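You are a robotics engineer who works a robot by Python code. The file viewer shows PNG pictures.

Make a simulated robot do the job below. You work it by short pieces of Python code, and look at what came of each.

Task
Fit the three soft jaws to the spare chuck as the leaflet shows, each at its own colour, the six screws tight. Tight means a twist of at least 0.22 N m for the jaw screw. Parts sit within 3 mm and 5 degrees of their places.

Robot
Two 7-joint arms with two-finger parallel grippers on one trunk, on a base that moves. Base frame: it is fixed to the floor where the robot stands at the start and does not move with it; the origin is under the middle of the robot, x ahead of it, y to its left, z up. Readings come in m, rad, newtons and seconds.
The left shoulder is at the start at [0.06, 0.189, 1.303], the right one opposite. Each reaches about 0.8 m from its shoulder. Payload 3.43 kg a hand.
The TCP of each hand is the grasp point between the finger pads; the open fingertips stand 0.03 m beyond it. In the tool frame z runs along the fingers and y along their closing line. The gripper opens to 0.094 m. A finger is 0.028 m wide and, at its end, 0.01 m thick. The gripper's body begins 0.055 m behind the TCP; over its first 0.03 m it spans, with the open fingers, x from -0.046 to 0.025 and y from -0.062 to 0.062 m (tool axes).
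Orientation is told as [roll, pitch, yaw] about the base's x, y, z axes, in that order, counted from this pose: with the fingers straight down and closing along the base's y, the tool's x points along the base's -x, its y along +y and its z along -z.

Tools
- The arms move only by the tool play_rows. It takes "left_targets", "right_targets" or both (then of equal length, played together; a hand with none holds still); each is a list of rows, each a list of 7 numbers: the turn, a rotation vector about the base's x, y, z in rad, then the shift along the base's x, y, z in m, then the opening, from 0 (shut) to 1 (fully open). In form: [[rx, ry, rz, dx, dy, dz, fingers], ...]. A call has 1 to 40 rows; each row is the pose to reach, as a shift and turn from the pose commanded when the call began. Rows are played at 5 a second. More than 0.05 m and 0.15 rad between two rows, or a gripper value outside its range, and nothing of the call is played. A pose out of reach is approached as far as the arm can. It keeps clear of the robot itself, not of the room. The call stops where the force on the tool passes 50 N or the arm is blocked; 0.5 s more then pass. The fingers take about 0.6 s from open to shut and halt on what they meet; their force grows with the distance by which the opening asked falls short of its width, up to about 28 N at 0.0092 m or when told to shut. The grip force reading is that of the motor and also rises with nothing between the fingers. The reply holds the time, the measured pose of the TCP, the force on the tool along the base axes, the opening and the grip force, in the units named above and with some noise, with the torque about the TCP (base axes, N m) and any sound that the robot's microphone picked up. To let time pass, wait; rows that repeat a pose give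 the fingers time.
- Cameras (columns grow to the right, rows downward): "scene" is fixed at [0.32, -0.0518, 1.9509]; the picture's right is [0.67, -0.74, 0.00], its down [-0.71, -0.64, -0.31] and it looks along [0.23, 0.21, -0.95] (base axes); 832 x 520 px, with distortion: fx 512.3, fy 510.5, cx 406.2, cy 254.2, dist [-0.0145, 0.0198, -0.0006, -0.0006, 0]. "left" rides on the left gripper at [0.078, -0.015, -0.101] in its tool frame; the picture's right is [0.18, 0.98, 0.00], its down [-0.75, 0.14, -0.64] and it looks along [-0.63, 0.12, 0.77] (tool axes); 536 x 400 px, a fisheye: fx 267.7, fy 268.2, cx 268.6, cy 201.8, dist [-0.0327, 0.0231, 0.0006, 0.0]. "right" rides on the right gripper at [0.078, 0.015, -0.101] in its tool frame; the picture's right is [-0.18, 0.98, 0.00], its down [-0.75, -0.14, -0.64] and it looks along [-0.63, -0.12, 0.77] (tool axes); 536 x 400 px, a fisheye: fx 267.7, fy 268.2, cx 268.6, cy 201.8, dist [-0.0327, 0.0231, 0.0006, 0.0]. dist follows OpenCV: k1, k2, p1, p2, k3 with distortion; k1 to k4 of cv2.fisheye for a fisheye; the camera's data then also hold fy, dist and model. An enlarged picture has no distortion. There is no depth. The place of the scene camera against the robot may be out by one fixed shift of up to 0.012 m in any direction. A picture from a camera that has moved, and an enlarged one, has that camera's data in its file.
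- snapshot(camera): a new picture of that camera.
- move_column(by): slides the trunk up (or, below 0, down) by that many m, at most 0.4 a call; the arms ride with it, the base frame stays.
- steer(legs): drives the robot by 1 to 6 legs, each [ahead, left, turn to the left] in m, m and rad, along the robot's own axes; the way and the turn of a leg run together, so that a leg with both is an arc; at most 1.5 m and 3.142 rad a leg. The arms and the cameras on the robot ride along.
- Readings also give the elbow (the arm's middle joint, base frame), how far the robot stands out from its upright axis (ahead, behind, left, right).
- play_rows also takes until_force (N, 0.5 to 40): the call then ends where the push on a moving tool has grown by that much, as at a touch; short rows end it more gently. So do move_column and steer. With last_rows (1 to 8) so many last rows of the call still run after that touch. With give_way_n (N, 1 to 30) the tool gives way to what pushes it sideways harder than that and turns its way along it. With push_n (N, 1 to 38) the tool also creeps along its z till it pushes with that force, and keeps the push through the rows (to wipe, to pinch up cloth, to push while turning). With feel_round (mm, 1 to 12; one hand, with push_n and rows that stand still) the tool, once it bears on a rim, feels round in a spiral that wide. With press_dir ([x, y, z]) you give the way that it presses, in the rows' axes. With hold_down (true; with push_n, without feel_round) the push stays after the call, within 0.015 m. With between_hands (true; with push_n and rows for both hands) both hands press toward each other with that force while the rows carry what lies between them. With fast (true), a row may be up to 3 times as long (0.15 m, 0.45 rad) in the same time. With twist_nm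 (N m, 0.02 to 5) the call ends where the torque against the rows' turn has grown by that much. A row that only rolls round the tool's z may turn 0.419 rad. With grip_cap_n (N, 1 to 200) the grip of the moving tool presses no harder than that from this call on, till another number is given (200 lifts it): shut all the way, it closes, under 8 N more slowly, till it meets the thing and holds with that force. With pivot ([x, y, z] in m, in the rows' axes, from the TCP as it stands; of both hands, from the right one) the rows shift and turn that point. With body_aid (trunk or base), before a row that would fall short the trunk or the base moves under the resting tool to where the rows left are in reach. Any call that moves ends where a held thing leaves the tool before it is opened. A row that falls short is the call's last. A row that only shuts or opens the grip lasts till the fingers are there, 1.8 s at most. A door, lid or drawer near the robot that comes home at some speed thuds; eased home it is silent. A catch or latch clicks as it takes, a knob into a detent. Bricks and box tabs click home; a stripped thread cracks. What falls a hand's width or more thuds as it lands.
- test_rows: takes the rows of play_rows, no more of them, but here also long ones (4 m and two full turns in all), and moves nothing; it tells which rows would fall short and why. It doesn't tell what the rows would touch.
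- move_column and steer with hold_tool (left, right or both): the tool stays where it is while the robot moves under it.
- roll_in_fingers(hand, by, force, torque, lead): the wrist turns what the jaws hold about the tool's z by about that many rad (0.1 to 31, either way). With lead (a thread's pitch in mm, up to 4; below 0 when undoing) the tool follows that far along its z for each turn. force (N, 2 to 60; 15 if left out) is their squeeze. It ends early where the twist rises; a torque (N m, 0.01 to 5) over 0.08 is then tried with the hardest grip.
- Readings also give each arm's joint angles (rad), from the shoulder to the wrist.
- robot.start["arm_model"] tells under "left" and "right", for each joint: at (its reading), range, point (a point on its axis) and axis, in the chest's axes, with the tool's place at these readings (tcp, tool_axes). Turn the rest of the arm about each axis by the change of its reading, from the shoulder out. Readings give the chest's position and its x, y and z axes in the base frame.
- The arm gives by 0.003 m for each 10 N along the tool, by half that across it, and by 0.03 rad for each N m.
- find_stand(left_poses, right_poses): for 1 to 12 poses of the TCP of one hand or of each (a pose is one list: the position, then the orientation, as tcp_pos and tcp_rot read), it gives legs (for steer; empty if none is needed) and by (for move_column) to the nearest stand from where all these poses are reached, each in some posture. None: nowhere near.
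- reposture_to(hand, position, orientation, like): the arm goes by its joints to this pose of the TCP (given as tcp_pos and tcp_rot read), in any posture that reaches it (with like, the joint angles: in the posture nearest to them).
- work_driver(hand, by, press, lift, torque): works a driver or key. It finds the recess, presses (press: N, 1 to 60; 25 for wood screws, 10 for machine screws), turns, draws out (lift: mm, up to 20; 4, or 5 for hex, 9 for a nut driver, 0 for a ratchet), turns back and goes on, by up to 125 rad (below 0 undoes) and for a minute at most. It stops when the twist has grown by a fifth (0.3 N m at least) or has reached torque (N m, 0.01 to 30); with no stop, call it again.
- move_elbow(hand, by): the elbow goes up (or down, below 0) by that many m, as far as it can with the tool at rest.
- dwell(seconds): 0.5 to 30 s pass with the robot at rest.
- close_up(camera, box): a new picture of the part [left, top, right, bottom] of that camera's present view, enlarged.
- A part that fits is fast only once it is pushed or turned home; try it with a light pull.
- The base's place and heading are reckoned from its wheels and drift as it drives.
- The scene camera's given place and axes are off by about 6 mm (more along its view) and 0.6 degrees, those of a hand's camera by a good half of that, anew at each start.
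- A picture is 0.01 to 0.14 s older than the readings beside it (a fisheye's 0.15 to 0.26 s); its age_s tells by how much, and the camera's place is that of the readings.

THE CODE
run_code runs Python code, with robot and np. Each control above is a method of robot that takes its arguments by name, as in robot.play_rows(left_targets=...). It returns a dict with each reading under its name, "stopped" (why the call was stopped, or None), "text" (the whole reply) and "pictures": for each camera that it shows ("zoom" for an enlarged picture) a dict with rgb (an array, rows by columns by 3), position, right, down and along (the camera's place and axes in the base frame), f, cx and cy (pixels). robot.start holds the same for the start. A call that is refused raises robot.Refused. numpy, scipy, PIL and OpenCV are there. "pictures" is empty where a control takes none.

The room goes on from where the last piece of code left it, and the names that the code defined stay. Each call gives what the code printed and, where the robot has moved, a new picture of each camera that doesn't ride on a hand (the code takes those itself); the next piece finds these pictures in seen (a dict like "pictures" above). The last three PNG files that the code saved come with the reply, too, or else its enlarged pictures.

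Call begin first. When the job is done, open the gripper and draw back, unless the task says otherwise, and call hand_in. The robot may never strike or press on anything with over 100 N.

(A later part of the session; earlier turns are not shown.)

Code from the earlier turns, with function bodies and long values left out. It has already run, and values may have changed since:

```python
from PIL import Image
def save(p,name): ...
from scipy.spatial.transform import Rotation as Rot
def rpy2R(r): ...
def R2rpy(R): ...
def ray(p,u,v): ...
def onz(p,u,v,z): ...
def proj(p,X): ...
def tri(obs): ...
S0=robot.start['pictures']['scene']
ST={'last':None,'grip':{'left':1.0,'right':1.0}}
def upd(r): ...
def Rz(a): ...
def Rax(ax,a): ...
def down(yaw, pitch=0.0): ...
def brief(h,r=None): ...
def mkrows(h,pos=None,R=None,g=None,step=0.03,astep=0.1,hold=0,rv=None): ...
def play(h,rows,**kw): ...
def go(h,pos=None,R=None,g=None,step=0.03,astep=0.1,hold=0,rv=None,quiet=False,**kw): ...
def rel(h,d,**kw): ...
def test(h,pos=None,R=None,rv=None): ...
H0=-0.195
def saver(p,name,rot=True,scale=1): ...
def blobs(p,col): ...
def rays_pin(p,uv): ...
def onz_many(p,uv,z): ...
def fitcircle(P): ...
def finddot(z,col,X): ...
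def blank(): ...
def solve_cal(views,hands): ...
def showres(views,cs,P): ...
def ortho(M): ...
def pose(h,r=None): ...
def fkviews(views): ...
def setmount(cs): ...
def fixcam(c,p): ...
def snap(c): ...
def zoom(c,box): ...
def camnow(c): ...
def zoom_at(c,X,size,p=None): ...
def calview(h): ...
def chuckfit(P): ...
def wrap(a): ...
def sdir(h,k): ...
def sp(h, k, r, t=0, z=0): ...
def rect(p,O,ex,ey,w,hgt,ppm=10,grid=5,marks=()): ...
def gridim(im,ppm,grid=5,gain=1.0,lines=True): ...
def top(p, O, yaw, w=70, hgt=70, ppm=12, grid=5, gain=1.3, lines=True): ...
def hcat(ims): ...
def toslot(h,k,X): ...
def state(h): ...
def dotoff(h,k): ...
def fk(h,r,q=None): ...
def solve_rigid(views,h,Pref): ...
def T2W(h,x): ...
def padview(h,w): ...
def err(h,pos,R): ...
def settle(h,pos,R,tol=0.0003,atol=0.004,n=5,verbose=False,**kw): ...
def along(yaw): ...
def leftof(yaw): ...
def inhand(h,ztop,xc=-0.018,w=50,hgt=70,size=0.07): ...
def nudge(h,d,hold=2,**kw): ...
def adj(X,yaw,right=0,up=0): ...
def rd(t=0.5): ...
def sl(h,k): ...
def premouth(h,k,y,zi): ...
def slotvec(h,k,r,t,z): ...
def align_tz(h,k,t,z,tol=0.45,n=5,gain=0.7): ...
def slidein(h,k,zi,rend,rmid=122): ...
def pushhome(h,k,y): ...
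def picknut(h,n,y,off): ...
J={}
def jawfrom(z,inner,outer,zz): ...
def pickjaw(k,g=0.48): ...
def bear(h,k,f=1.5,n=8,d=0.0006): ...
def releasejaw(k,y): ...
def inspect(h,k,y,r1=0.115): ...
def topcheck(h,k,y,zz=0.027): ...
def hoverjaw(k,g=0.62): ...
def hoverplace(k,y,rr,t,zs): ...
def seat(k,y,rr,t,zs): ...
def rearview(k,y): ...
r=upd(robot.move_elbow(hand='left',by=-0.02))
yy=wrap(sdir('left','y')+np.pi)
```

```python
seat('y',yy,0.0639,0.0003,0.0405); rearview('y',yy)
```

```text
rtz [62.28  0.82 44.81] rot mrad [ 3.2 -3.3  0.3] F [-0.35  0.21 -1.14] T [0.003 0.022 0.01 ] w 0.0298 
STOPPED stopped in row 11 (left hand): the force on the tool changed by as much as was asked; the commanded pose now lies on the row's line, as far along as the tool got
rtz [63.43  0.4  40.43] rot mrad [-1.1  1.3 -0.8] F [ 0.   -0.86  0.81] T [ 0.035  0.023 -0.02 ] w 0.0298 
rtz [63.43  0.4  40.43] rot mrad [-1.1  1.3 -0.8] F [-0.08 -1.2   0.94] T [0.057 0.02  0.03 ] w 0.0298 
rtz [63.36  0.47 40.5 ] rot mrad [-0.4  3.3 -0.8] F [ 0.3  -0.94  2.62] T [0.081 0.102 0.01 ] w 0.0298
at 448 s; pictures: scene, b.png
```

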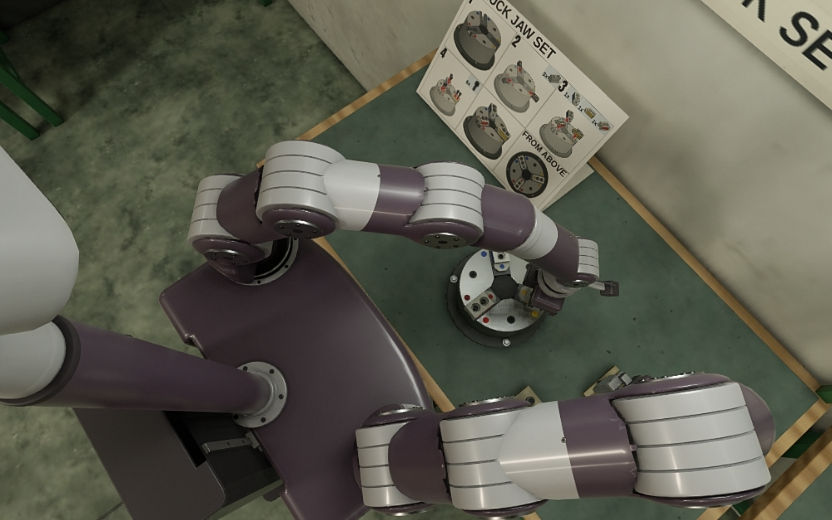

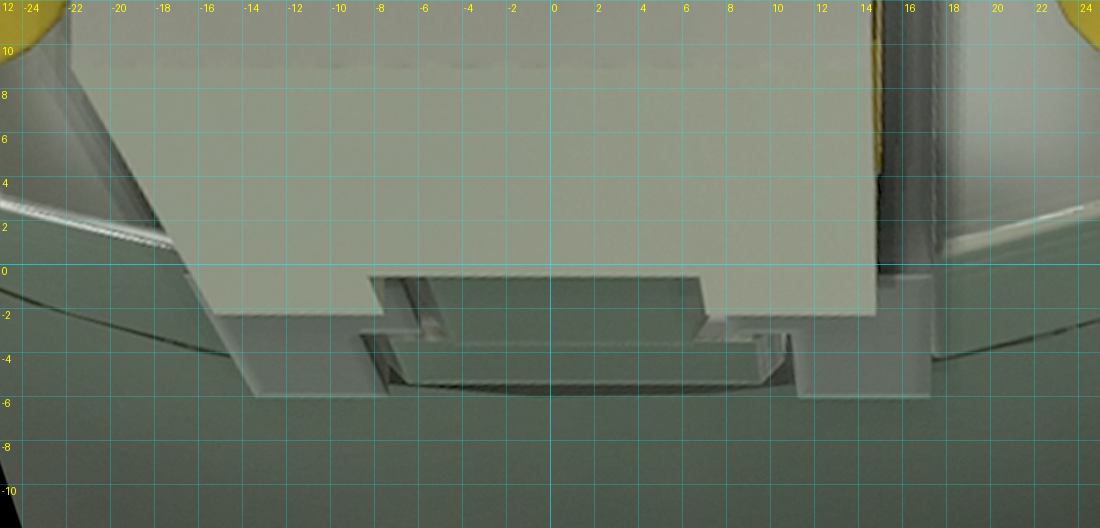

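```python
nudge('left',slotvec('left','y',1.0,-0.2,0.4)); rd(); sl('left','y'); rearview('y',yy)
```

```text
rtz [63.36  0.47 40.5 ] rot mrad [-0.4  3.3 -0.8] F [ 0.8  -1.27  3.  ] T [0.05 0.07 0.01] w 0.0298
at 449 s; pictures: scene, b.png
```

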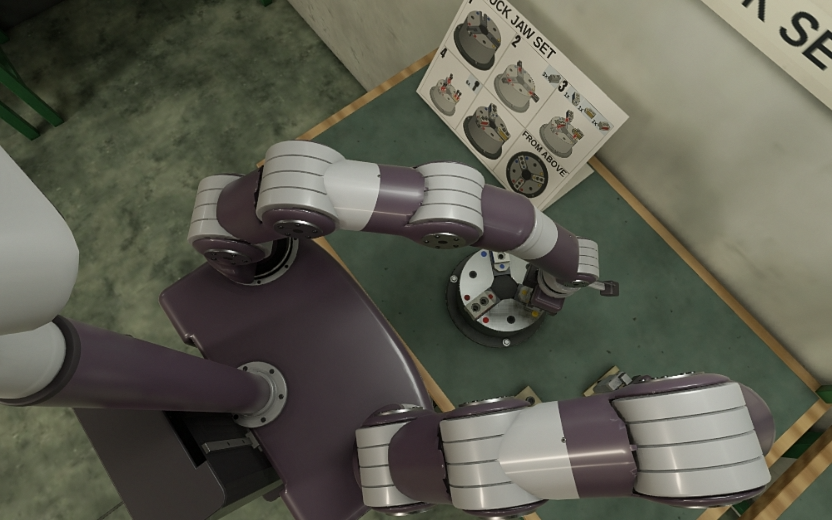

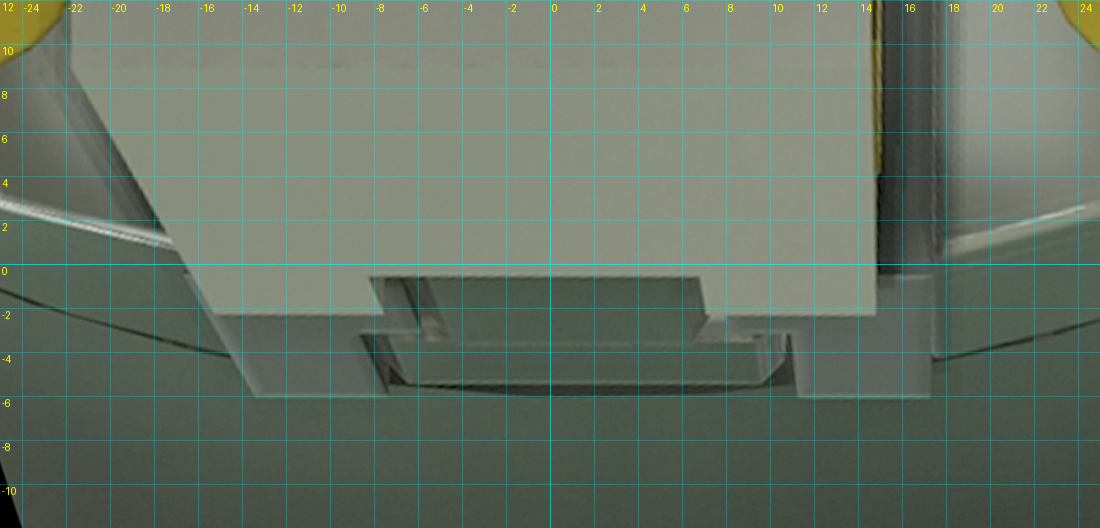

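```python
nudge('left',slotvec('left','y',0.5,-0.1,0.5)); rd(); sl('left','y'); rearview('y',yy)
```

```text
rtz [64.84  0.42 41.37] rot mrad [-1.9  2.7 -1.4] F [-0.32 -0.2   0.27] T [0.041 0.035 0.01 ] w 0.0298
at 450 s; pictures: scene, b.png
```

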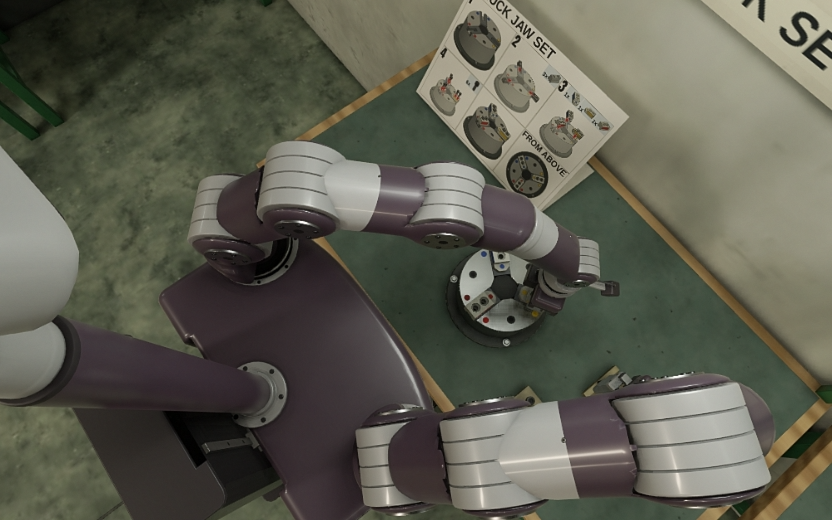

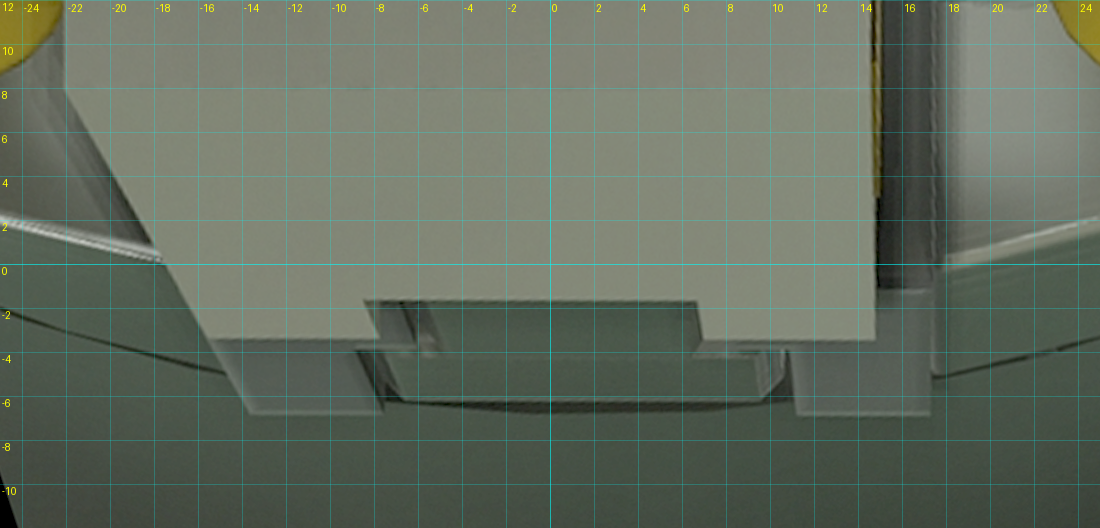

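```python
nudge('left',slotvec('left','y',0.9,0,0.0)); rd(); sl('left','y'); rearview('y',yy)
```

```text
rtz [65.67  0.11 40.85] rot mrad [-2.6  0.8 -1.4] F [ 0.03  0.13 -0.05] T [ 0.009  0.003 -0.01 ] w 0.0298
at 451 s; pictures: scene, b.png
```

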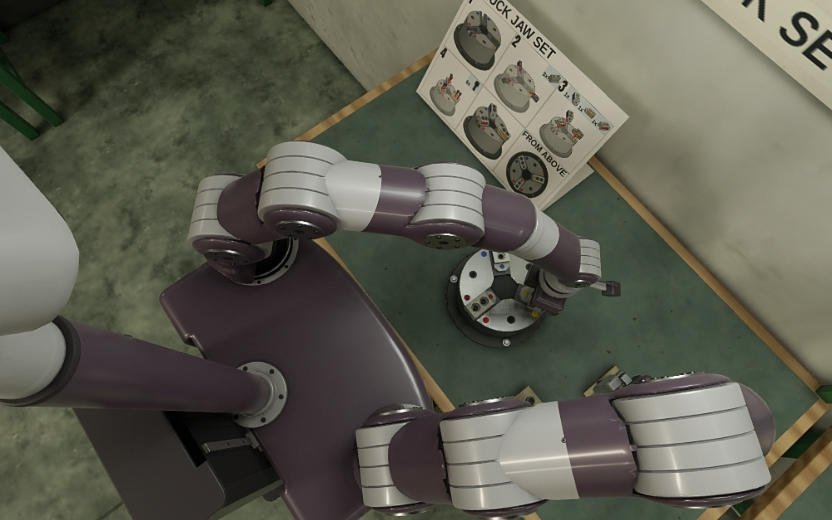

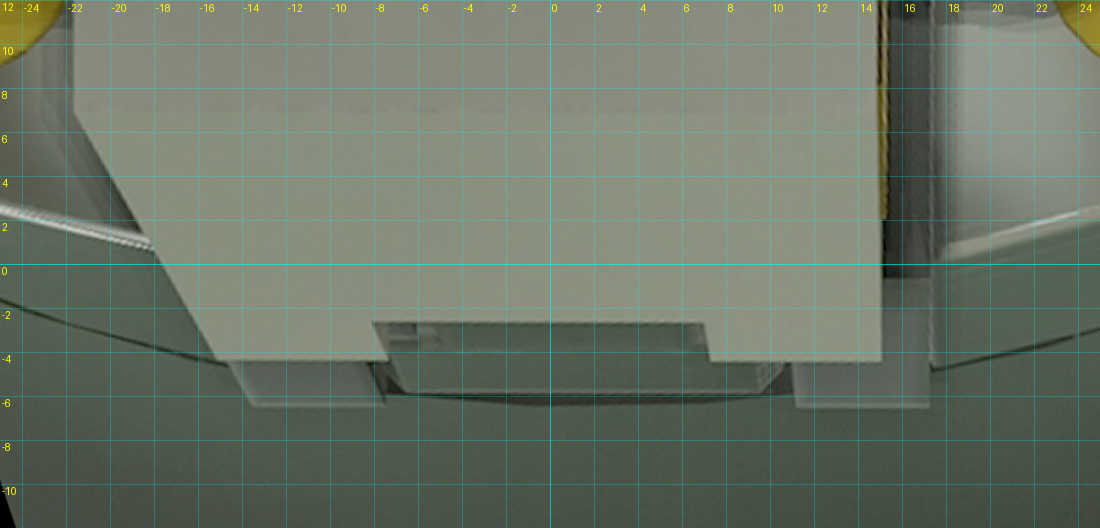

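```python
r0=toslot('left','y',pose('left')[0])[0]
for i in range(5):
    nudge('left',slotvec('left','y',-0.3,0,0.0)); rd(); sl('left','y')
    if toslot('left','y',pose('left')[0])[0]<r0-0.25: break
rearview('y',yy)
```

```text
rtz [65.47  0.17 41.12] rot mrad [-2.3  1.7 -1.4] F [ 0.23 -0.4  -0.37] T [ 0.016 -0.016  0.01 ] w 0.0298 
rtz [64.92 -0.67 41.17] rot mrad [-1.9  2.7 -1.4] F [-0.08  0.29 -0.29] T [0.009 0.003 0.   ] w 0.0298
at 454 s; pictures: scene, b.png
```

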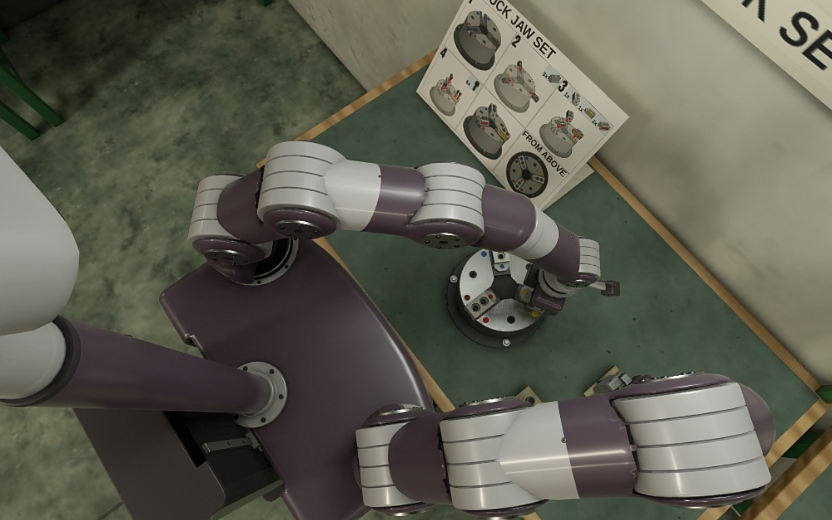

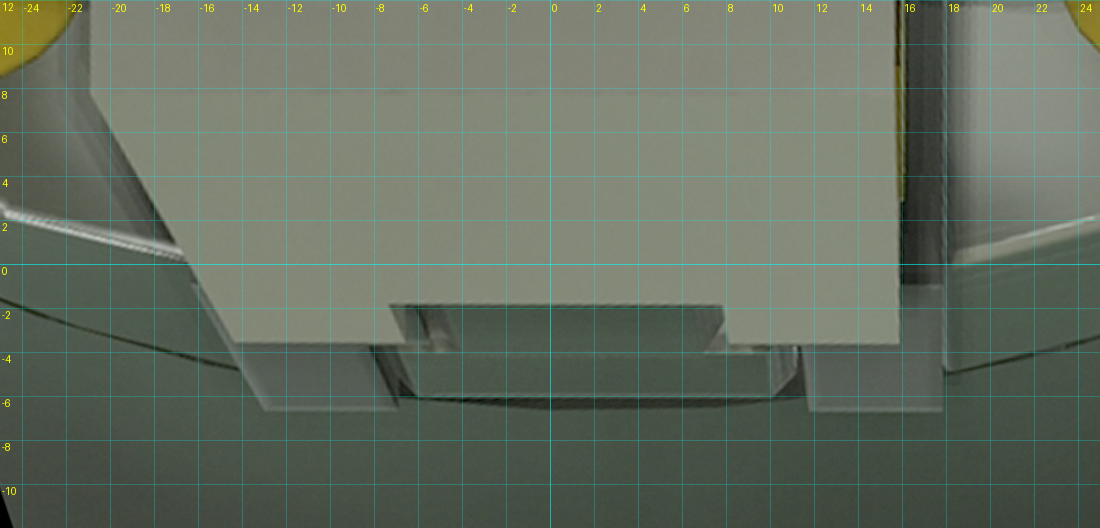

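```python
releasejaw('y',yy); z2=topcheck('left','y',yy)
```

```text
camera at [ 77.0818   2.834  183.4699]
at 458 s; pictures: scene, b.png
```

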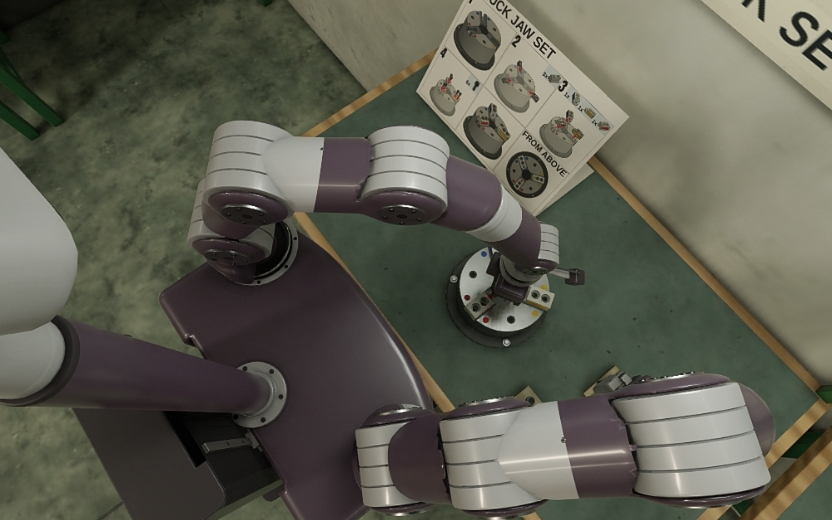

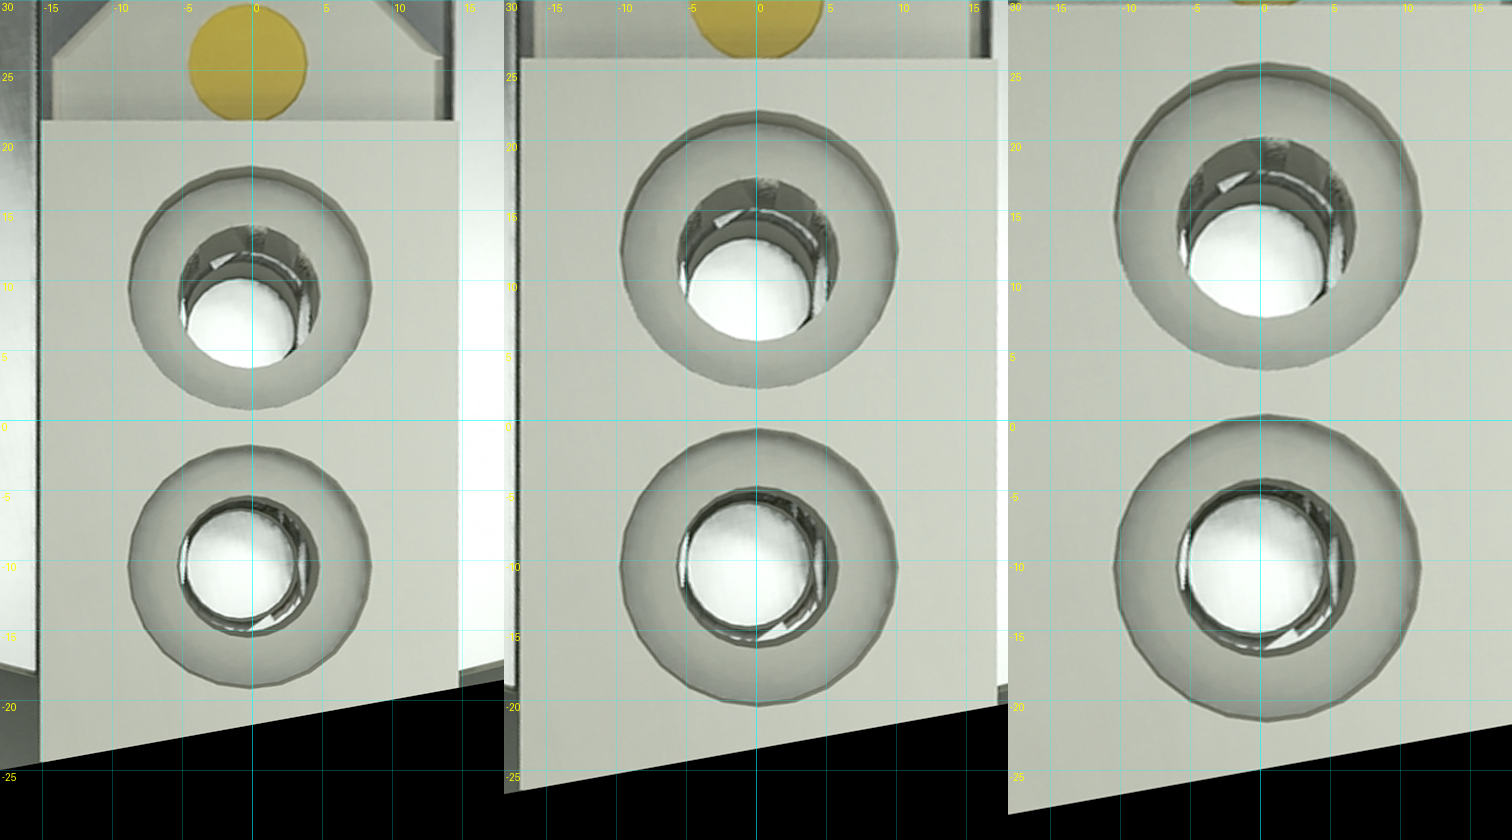

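```python
go('left',[0.66,0.1,1.1],down(0.8)); go('left',[0.66,0.32,1.1],down(0),g=1.0)
SB=onz(S0,534,421,0.925)-[0.012,0.023,0]; print(SB)
pos=SB+[0.04,0,0.12]; print(test('right',pos,down(H0)))
go('right',pos,down(H0),hold=3); rd(0.6); print(ST['last']['right_joint angles'])
VS1=zoom_at('right',SB,0.15); saver(VS1,'a.png',rot=False,scale=2)
pos=SB+[0.02,-0.04,0.10]; print(test('right',pos,down(1.3)))
go('right',pos,down(1.3),hold=3); rd(0.6); print(ST['last']['right_joint angles'])
VS2=zoom_at('right',SB,0.15); saver(VS2,'b.png',rot=False,scale=2)
```

```text
[ 0.473  -0.2545  0.925 ]
every row is in reach
[0.396, 0.545, 0.305, 2.211, 0.002, 0.08, -0.398]
every row is in reach
[0.557, 0.71, 0.129, 2.264, -0.056, 0.038, -2.004]
at 470 s; pictures: scene, a.png, b.png
```

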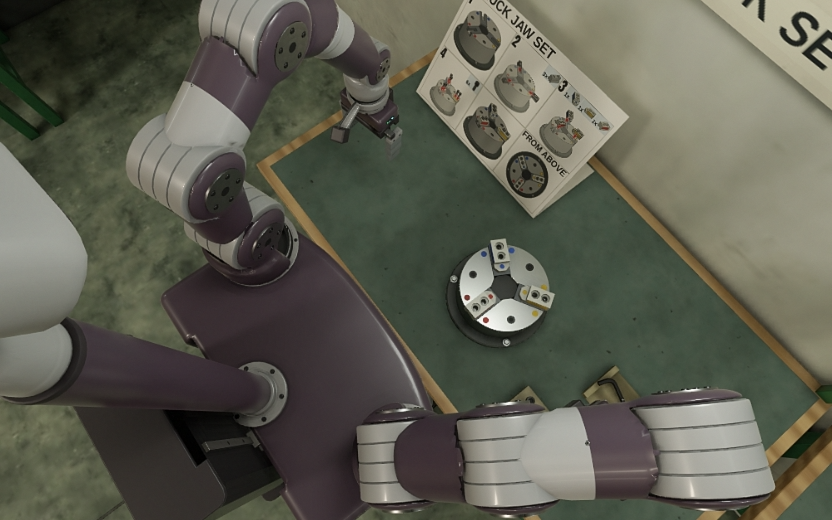

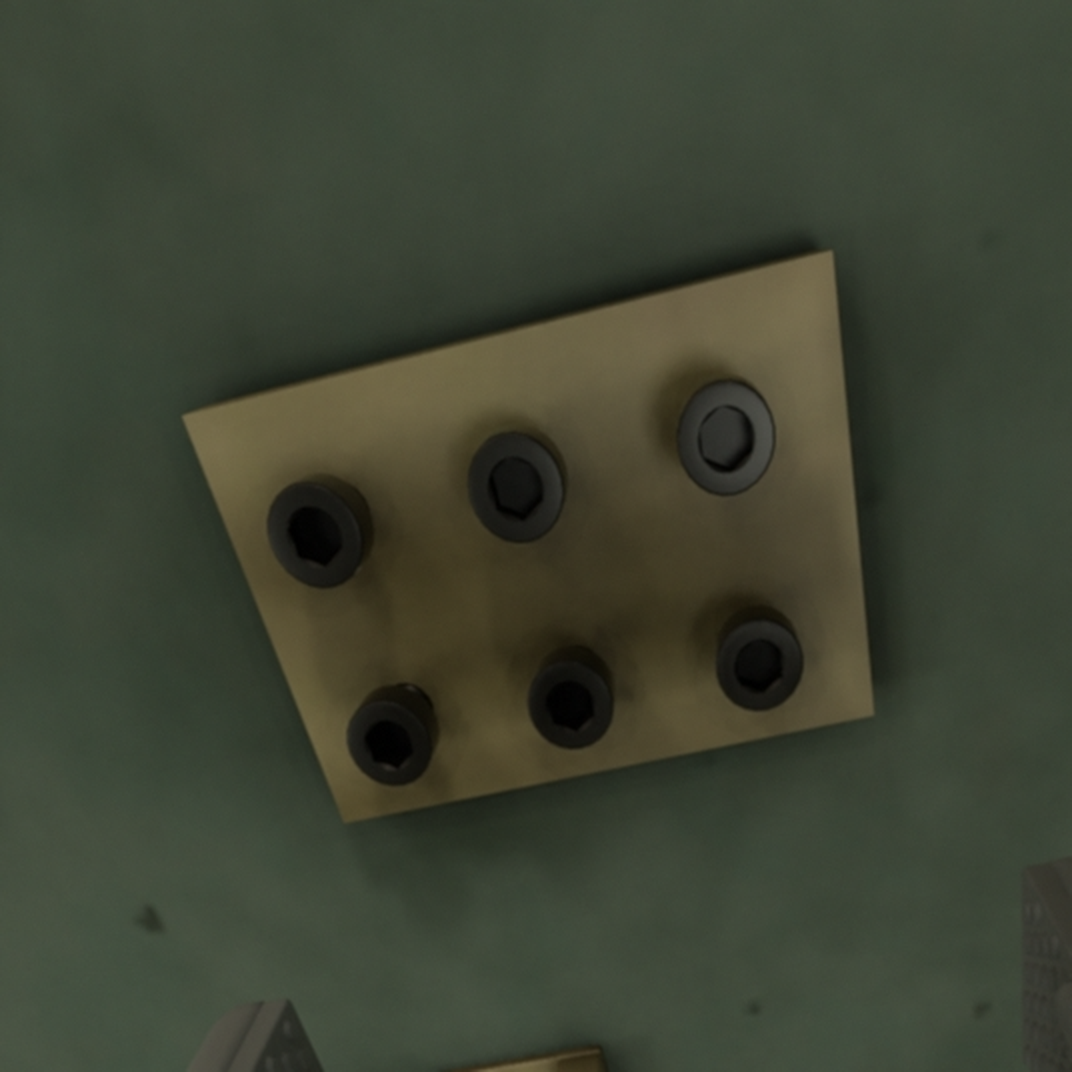

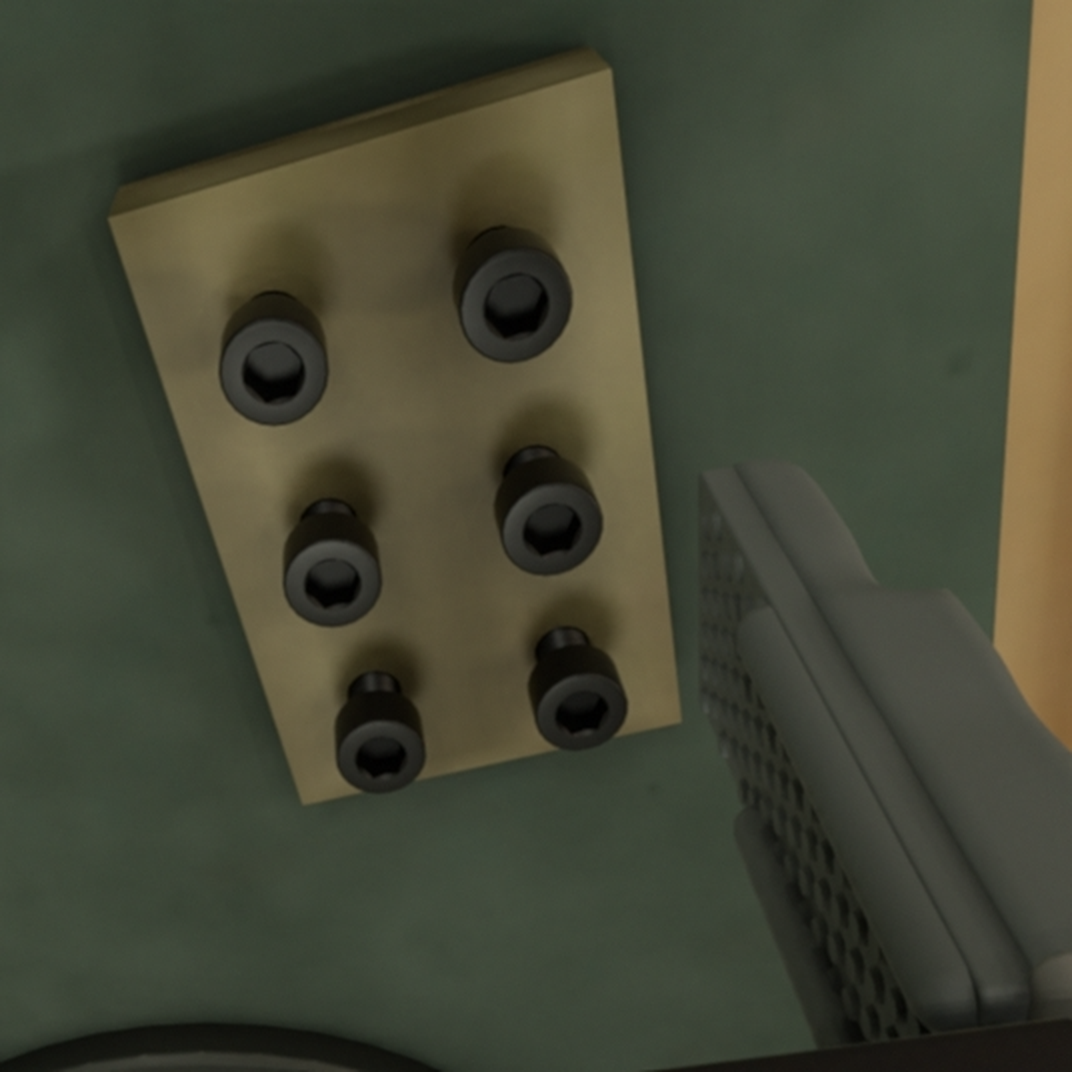

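```python
pairs=[((314,535),(515,305)),((515,488),(551,528)),((726,438),(581,711)),((389,743),(273,371)),((571,705),(331,583)),((759,665),(381,758))]
SC=[]
for a,b in pairs:
    X,e=tri([(VS1,a[0]/2,a[1]/2),(VS2,b[0]/2,b[1]/2)]); print(X,np.round(e[0]*1000,2)); SC.append(X)
for a,b in [((183,415),(611,69)),((833,251),(680,722)),((874,715),(303,804)),((345,822),(109,217))]:
    print('block',tri([(VS1,a[0]/2,a[1]/2),(VS2,b[0]/2,b[1]/2)]))
print(np.linalg.norm(SC[0]-SC[1]),np.linalg.norm(SC[0]-SC[3]),np.arctan2(*(SC[2]-SC[0])[[1,0]]),np.arctan2(*(SC[3]-SC[0])[[1,0]]))
m=np.mean(SC,0); hcat([top(VS1,m,H0,100,70,8,gain=1.8),top(VS2,m,H0,100,70,8,gain=1.8)]).save('a.png')
```

```text
[ 0.4531 -0.295   0.9219] 0.11
[ 0.4598 -0.2593  0.921 ] 0.03
[ 0.4664 -0.2232  0.9201] 0.16
[ 0.4887 -0.3015  0.9219] 0.24
[ 0.4956 -0.2657  0.9211] 0.29
[ 0.5021 -0.2299  0.9211] 0.4
block (array([ 0.4295, -0.3126,  0.9016]), [0.00014607090474756863, 0.00014607090474753984])
block (array([ 0.4508, -0.1972,  0.8989]), [0.00010754658006550671, 0.00010754658006553445])
block (array([ 0.5262, -0.2114,  0.8994]), [0.0008244560745080618, 0.0008244560745082483])
block (array([ 0.5043, -0.3265,  0.9017]), [0.0004956362451979453, 0.0004956362451977033])
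0.03630189361670706 0.03618489884103536 1.3875165211110074 -0.17999697756656133
at 470 s; pictures: a.png
```

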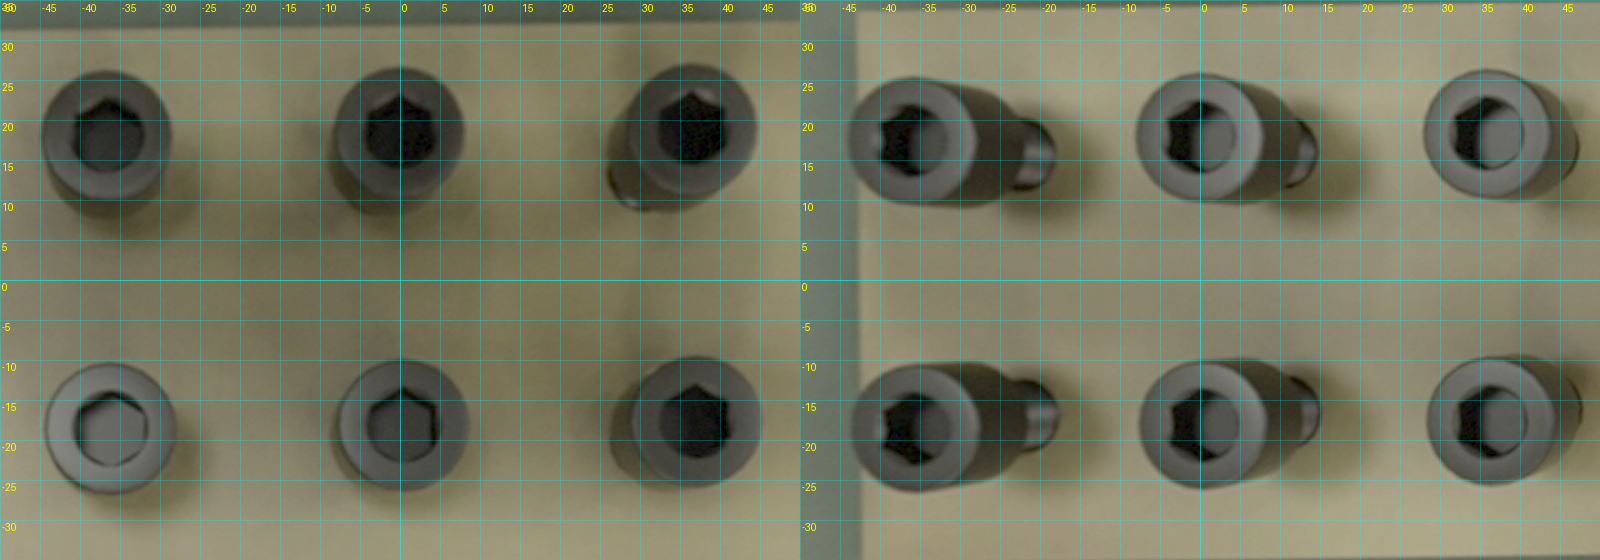

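```python
m=np.mean(SC,0); YS=-0.182
SCg=[]
for i in range(6):
    X=m+along(YS)*0.018*(-1 if i<3 else 1)+leftof(YS)*0.036*((i%3)-1); X[2]=0.9218; SCg.append(X)
RC={'left':None,'right':None}
def mkrows(h,pos=None,R=None,g=None,step=0.03,astep=0.1,hold=0,rv=None):
    p0,Rc=pose(h)
    if RC[h] is not None: Rc=RC[h]
    d=np.zeros(3) if pos is None else np.array(pos,float)-p0
    if rv is None: rv=np.zeros(3) if R is None else Rot.from_matrix(R@Rc.T).as_rotvec()
    g=ST['grip'][h] if g is None else g
    n=int(max(1,np.ceil(np.linalg.norm(d)/step),np.ceil(np.linalg.norm(rv)/astep)))
    n=min(n,40-hold)
    rows=[[*map(float,rv*k/n),*map(float,d*k/n),float(g)] for k in range(1,n+1)]
    return rows+[rows[-1]]*hold
def play(h,rows,**kw):
    r=upd(robot.play_rows(**{h+'_targets':rows},**kw)); ST['grip'][h]=rows[-1][6]
    if RC[h] is not None:
        Rn=Rot.from_rotvec(rows[-1][:3]).as_matrix()@RC[h]
        e=np.linalg.norm(Rot.from_matrix(Rn@pose(h)[1].T).as_rotvec())
        RC[h]=Rn
        if e>0.03: RC[h]=None; print('orientation tracking dropped',h,round(e,3))
    return r
def repost(h,pos,R,like=None):
    kw={} if like is None else {'like':[float(x) for x in like]}
    r=upd(robot.reposture_to(hand=h,position=[float(x) for x in pos],orientation=[float(x) for x in R2rpy(R)],**kw)); RC[h]=R
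    print('repost',r[h+'_joint angles'],r['stopped']); return r
r=upd(robot.move_elbow(hand='right',by=-0.05)); print(r['right_joint angles'],r['right_elbow'],r['stopped'])
q=list(r['right_joint angles']); q[4]=0
repost('right',SCg[5]+[0,0,0.10],down(YS+np.pi/2),q); rd(); brief('right')
print(test('right',SCg[5]+[0,0,0.02],down(YS+np.pi/2)))
```

```text
[0.557, 0.607, 0.216, 2.227, -0.031, 0.091, -2.028] [0.451, -0.252, 1.4898] None
repost [0.356, 0.527, 0.293, 2.311, -0.061, 0.012, -1.878] None
right pos [ 0.5018 -0.2293  1.0226] rot [ 0.004 -0.001  1.387] F [-0.2, 0.4, -0.1] [0.18, -0.17, 0.03] T [0.01, -0.02, 0.0] w 0.0936 gf 0.0 stop None
every row is in reach
at 473 s; pictures: scene
```

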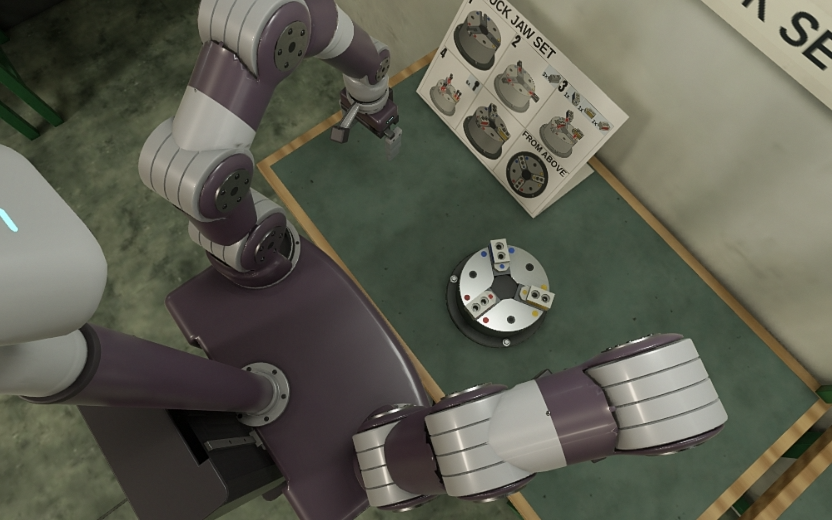

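```python
YP=YS+np.pi/2
def hoverscrew(i):
    X=SCg[i]; h='right'
    go(h,X+[0,0,0.06],down(YP),g=0.27,step=0.02,hold=2)
    go(h,X+[0,0,0.036],down(YP),step=0.008,hold=2); rd(0.6)
    z=zoom_at(h,X,0.06); p,R=pose(h); print('tcp rel',np.round((p-X)@np.array([-leftof(YP),along(YP),[0,0,1]]).T*1000,2),ST['last']['right_joint angles'])
    top(z,X,YP,50,50,14,gain=1.8).save('a.png')
hoverscrew(5)
```

```text
tcp rel [-1.07  0.81 35.76] [0.347, 0.737, 0.377, 2.18, -0.002, -0.147, -1.93]
at 476 s; pictures: scene, a.png
```

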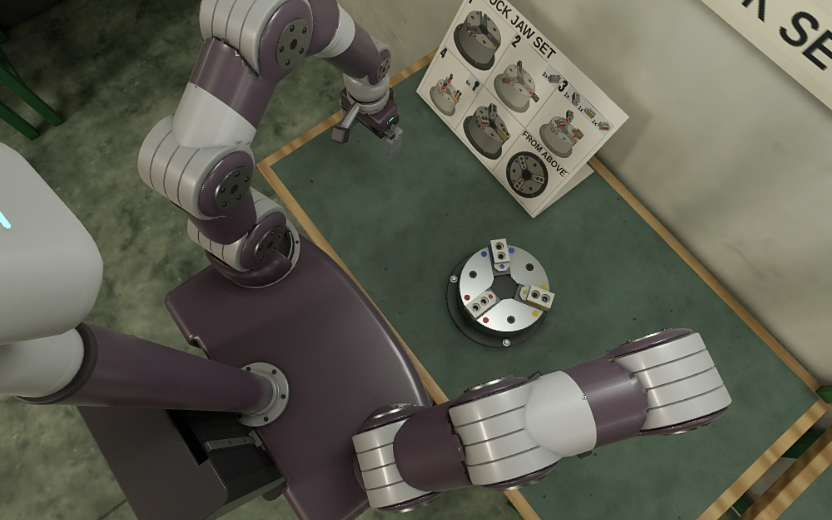

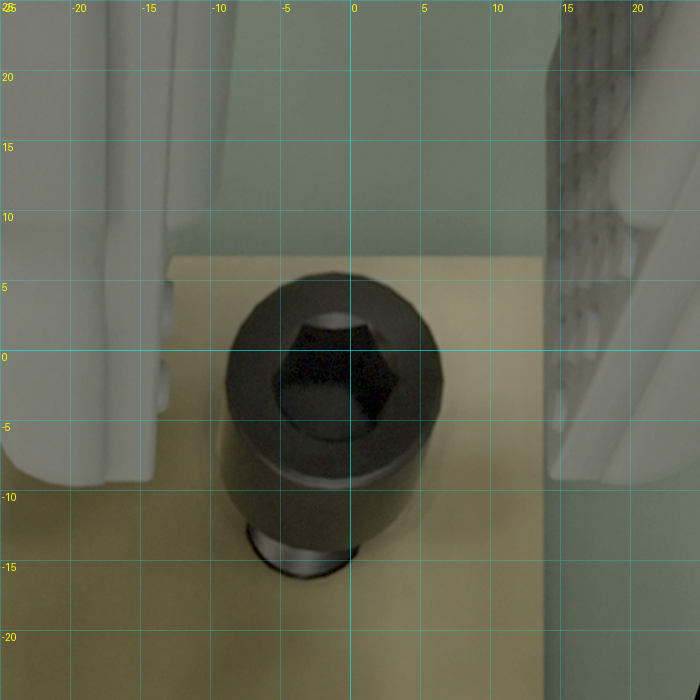

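```python
def pickscrew(i,right,up,dz=0.0175):
    h='right'; X=adj(SCg[i],YP,right-0.35,up)
    go(h,X+[0,0,0.030],down(YP),step=0.003,hold=2); rd()
    r=go(h,X+[0,0,dz],down(YP),step=0.003,hold=2,until_force=5); rd(); print(np.round(err(h,X+[0,0,dz],down(YP))[0]*1000,2))
    if r['stopped']: return
    go(h,g=0.2,hold=1); go(h,g=0.0,hold=3); rd(); brief(h)
    r=rel(h,[0,0,0.03],step=0.003,until_force=6); rd(); brief(h)
    if r['stopped']: return
    rel(h,[0,0,0.03],step=0.015); rd()
    return screwview(h)
def screwview(h,name='a.png'):
    p,R=pose(h); z=zoom_at(h,T2W(h,[0,0,0.04]),0.055)
    hcat([Image.fromarray(z['rgb']).rotate(180).resize((900,900)),gridim(rect(z,T2W(h,[0,0,0.04]),-R[:,1],-R[:,2],40,64,14),14,gain=1.8)]).save(name); return z
zs=pickscrew(5,-1.0,-1.0)
```

```text
[-1.12  0.48  0.89]
right pos [ 0.5022 -0.2294  0.9402] rot [-0.001  0.004  1.386] F [-0.1, -0.6, 0.1] [0.1, -0.23, -0.22] T [0.03, -0.01, 0.01] w 0.0155 gf 27.7 stop None
right pos [ 0.5046 -0.2293  0.9709] rot [-0.001  0.004  1.386] F [-0.6, -0.2, -0.6] [0.23, 0.15, -0.27] T [0.03, -0.04, 0.0] w 0.0155 gf 27.8 stop None
at 487 s; pictures: scene, a.png
```

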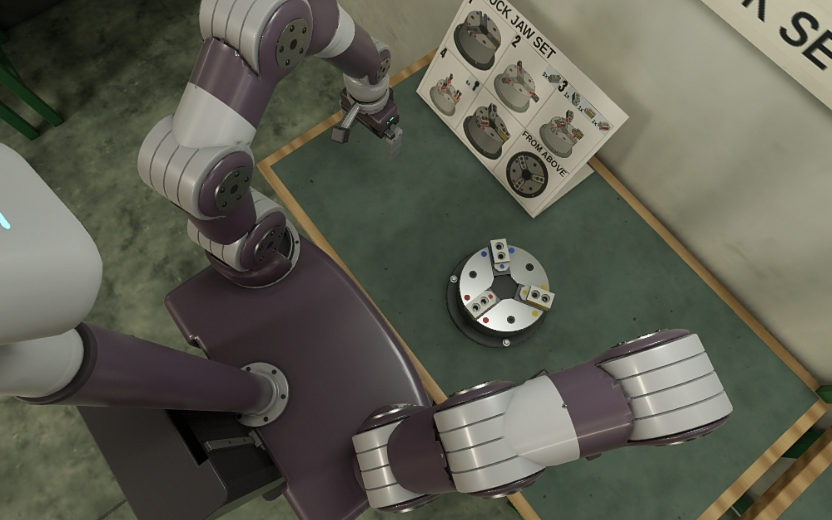

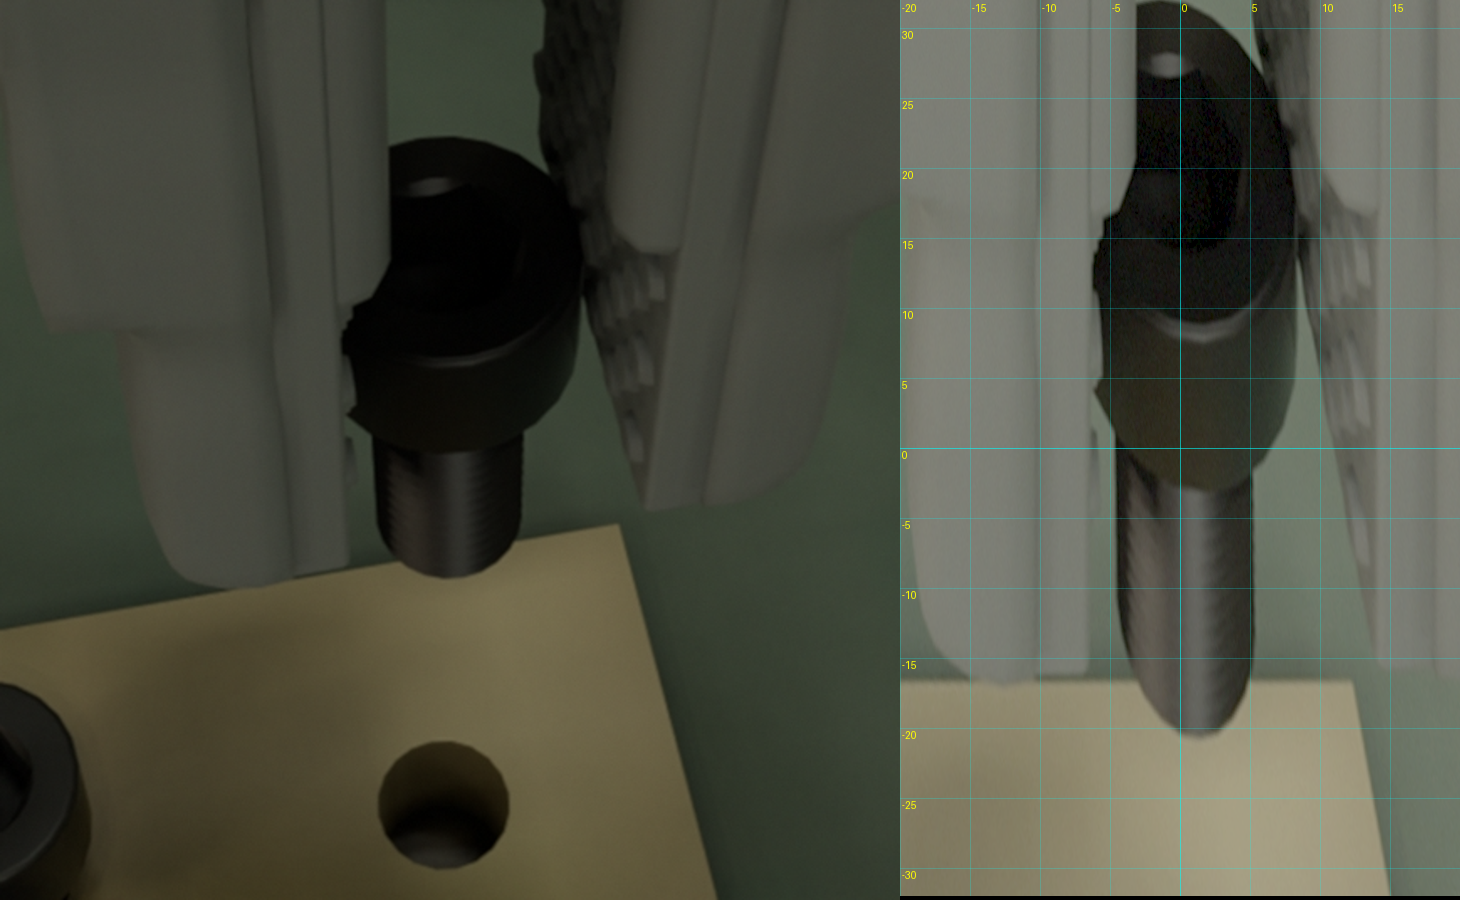

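```python
h='right'
yy=wrap(sdir(h,'y')+np.pi)
rel(h,[0.02,-0.01,0.09])
go(h,sp(h,'y',0.057,0.0003,0.115),down(yy),hold=1)
go(h,sp(h,'y',0.057,0.0003,0.084),down(yy),step=0.008,hold=2); rd(0.6); sl(h,'y'); print(ST['last']['right_joint angles'])
def holeview(h,k,r,y,name='a.png',zz=0.027):
    O=sp(h,k,r,0,zz); z=zoom_at(h,O+[0,0,0.003],0.04)
    hcat([top(z,O,y,30,36,24,grid=2,gain=2.0,lines=False),top(z,O-[0,0,0.0057],y,30,36,24,grid=2,gain=2.0,lines=False)]).save(name); return z
z=holeview(h,'y',0.057,yy)
```

```text
rtz [57.95  1.67 84.35] rot mrad [-0.9 -1.4  2.8] F [-0.25  0.31 -0.36] T [ 0.019  0.007 -0.01 ] w 0.0155 
[-0.166, 0.634, 0.14, 1.972, 0.003, 0.396, -1.948]
at 493 s; pictures: scene, a.png
```

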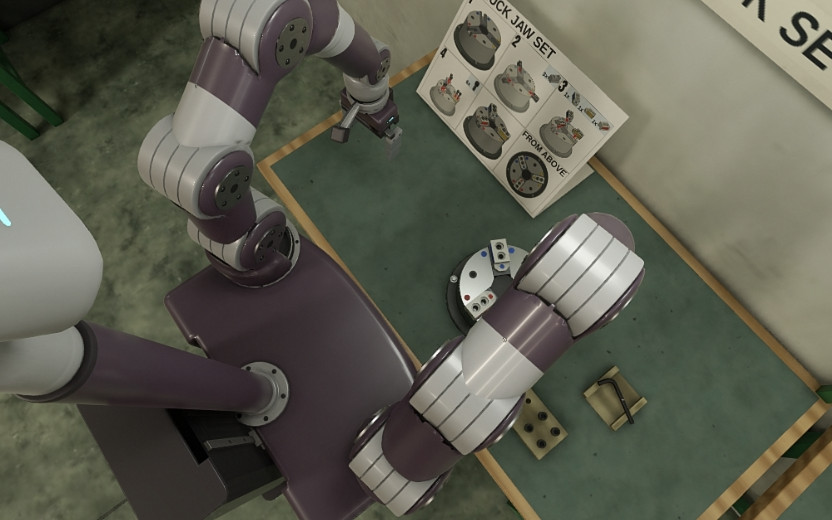

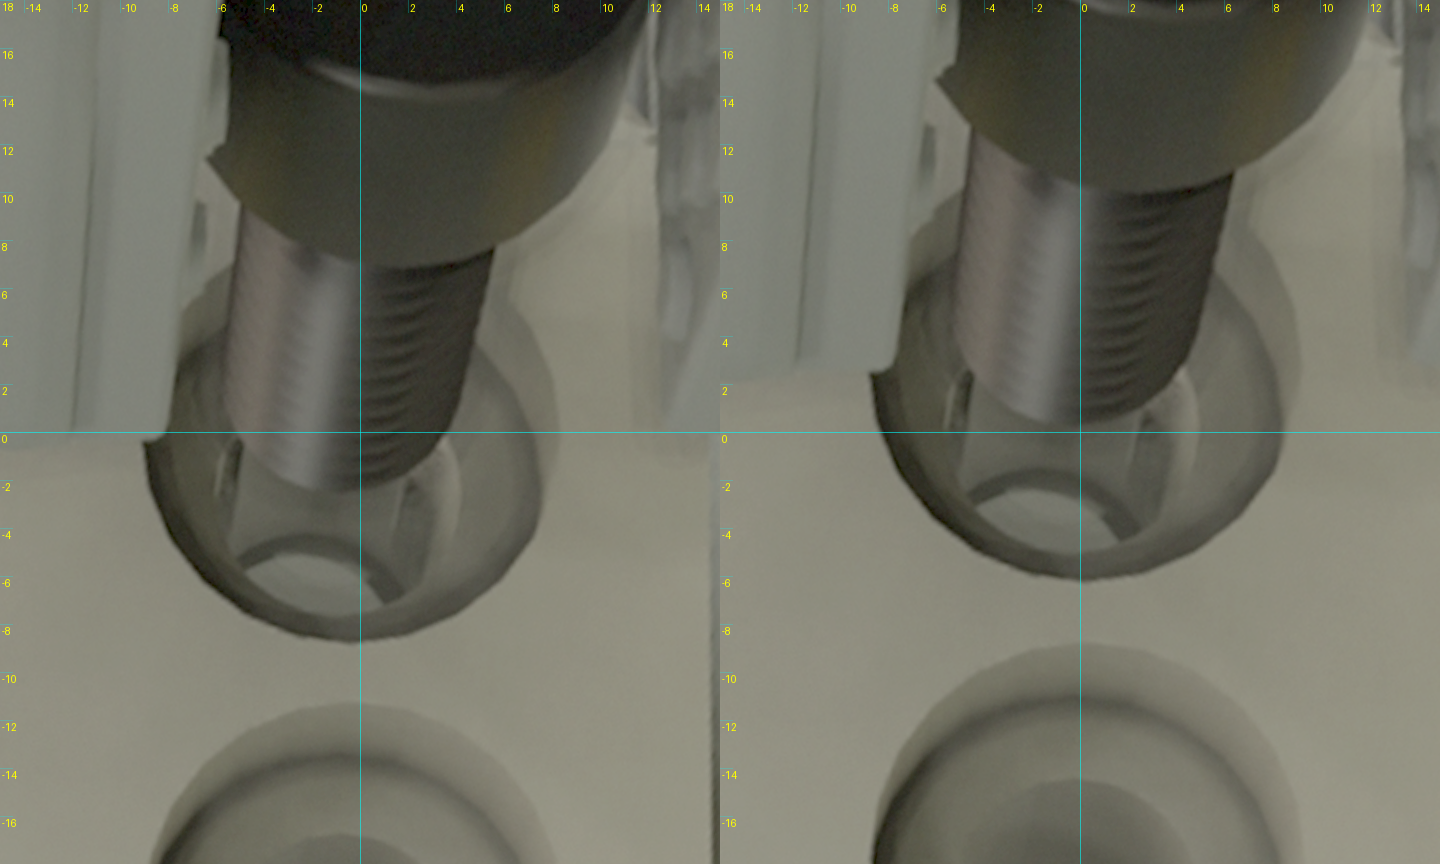

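```python
go(h,sp(h,'y',0.057,0.00065,0.079),down(yy),step=0.002,hold=2); rd(0.6); sl(h,'y')
c=toslot(h,'y',pose(h)[0])
r=rel(h,slotvec(h,'y',(57-c[0])*0.6,(0.65-c[1])*0.6,-9),step=0.0007,until_force=3); rd(0.6); sl(h,'y')
z=holeview(h,'y',0.057,yy)
```

```text
rtz [56.48  0.4  79.54] rot mrad [-0.9 -1.3  0.8] F [ 0.22  0.   -0.42] T [-0.019 -0.007  0.01 ] w 0.0155 
STOPPED stopped in row 6 (right hand): the force on the tool changed by as much as was asked; the commanded pose now lies on the row's line, as far along as the tool got
rtz [55.92 -0.58 78.16] rot mrad [ 2.1 -1.   1. ] F [-0.16 -0.15 -0.13] T [-0.012 -0.026 -0.02 ] w 0.0155
at 497 s; pictures: scene, a.png
```

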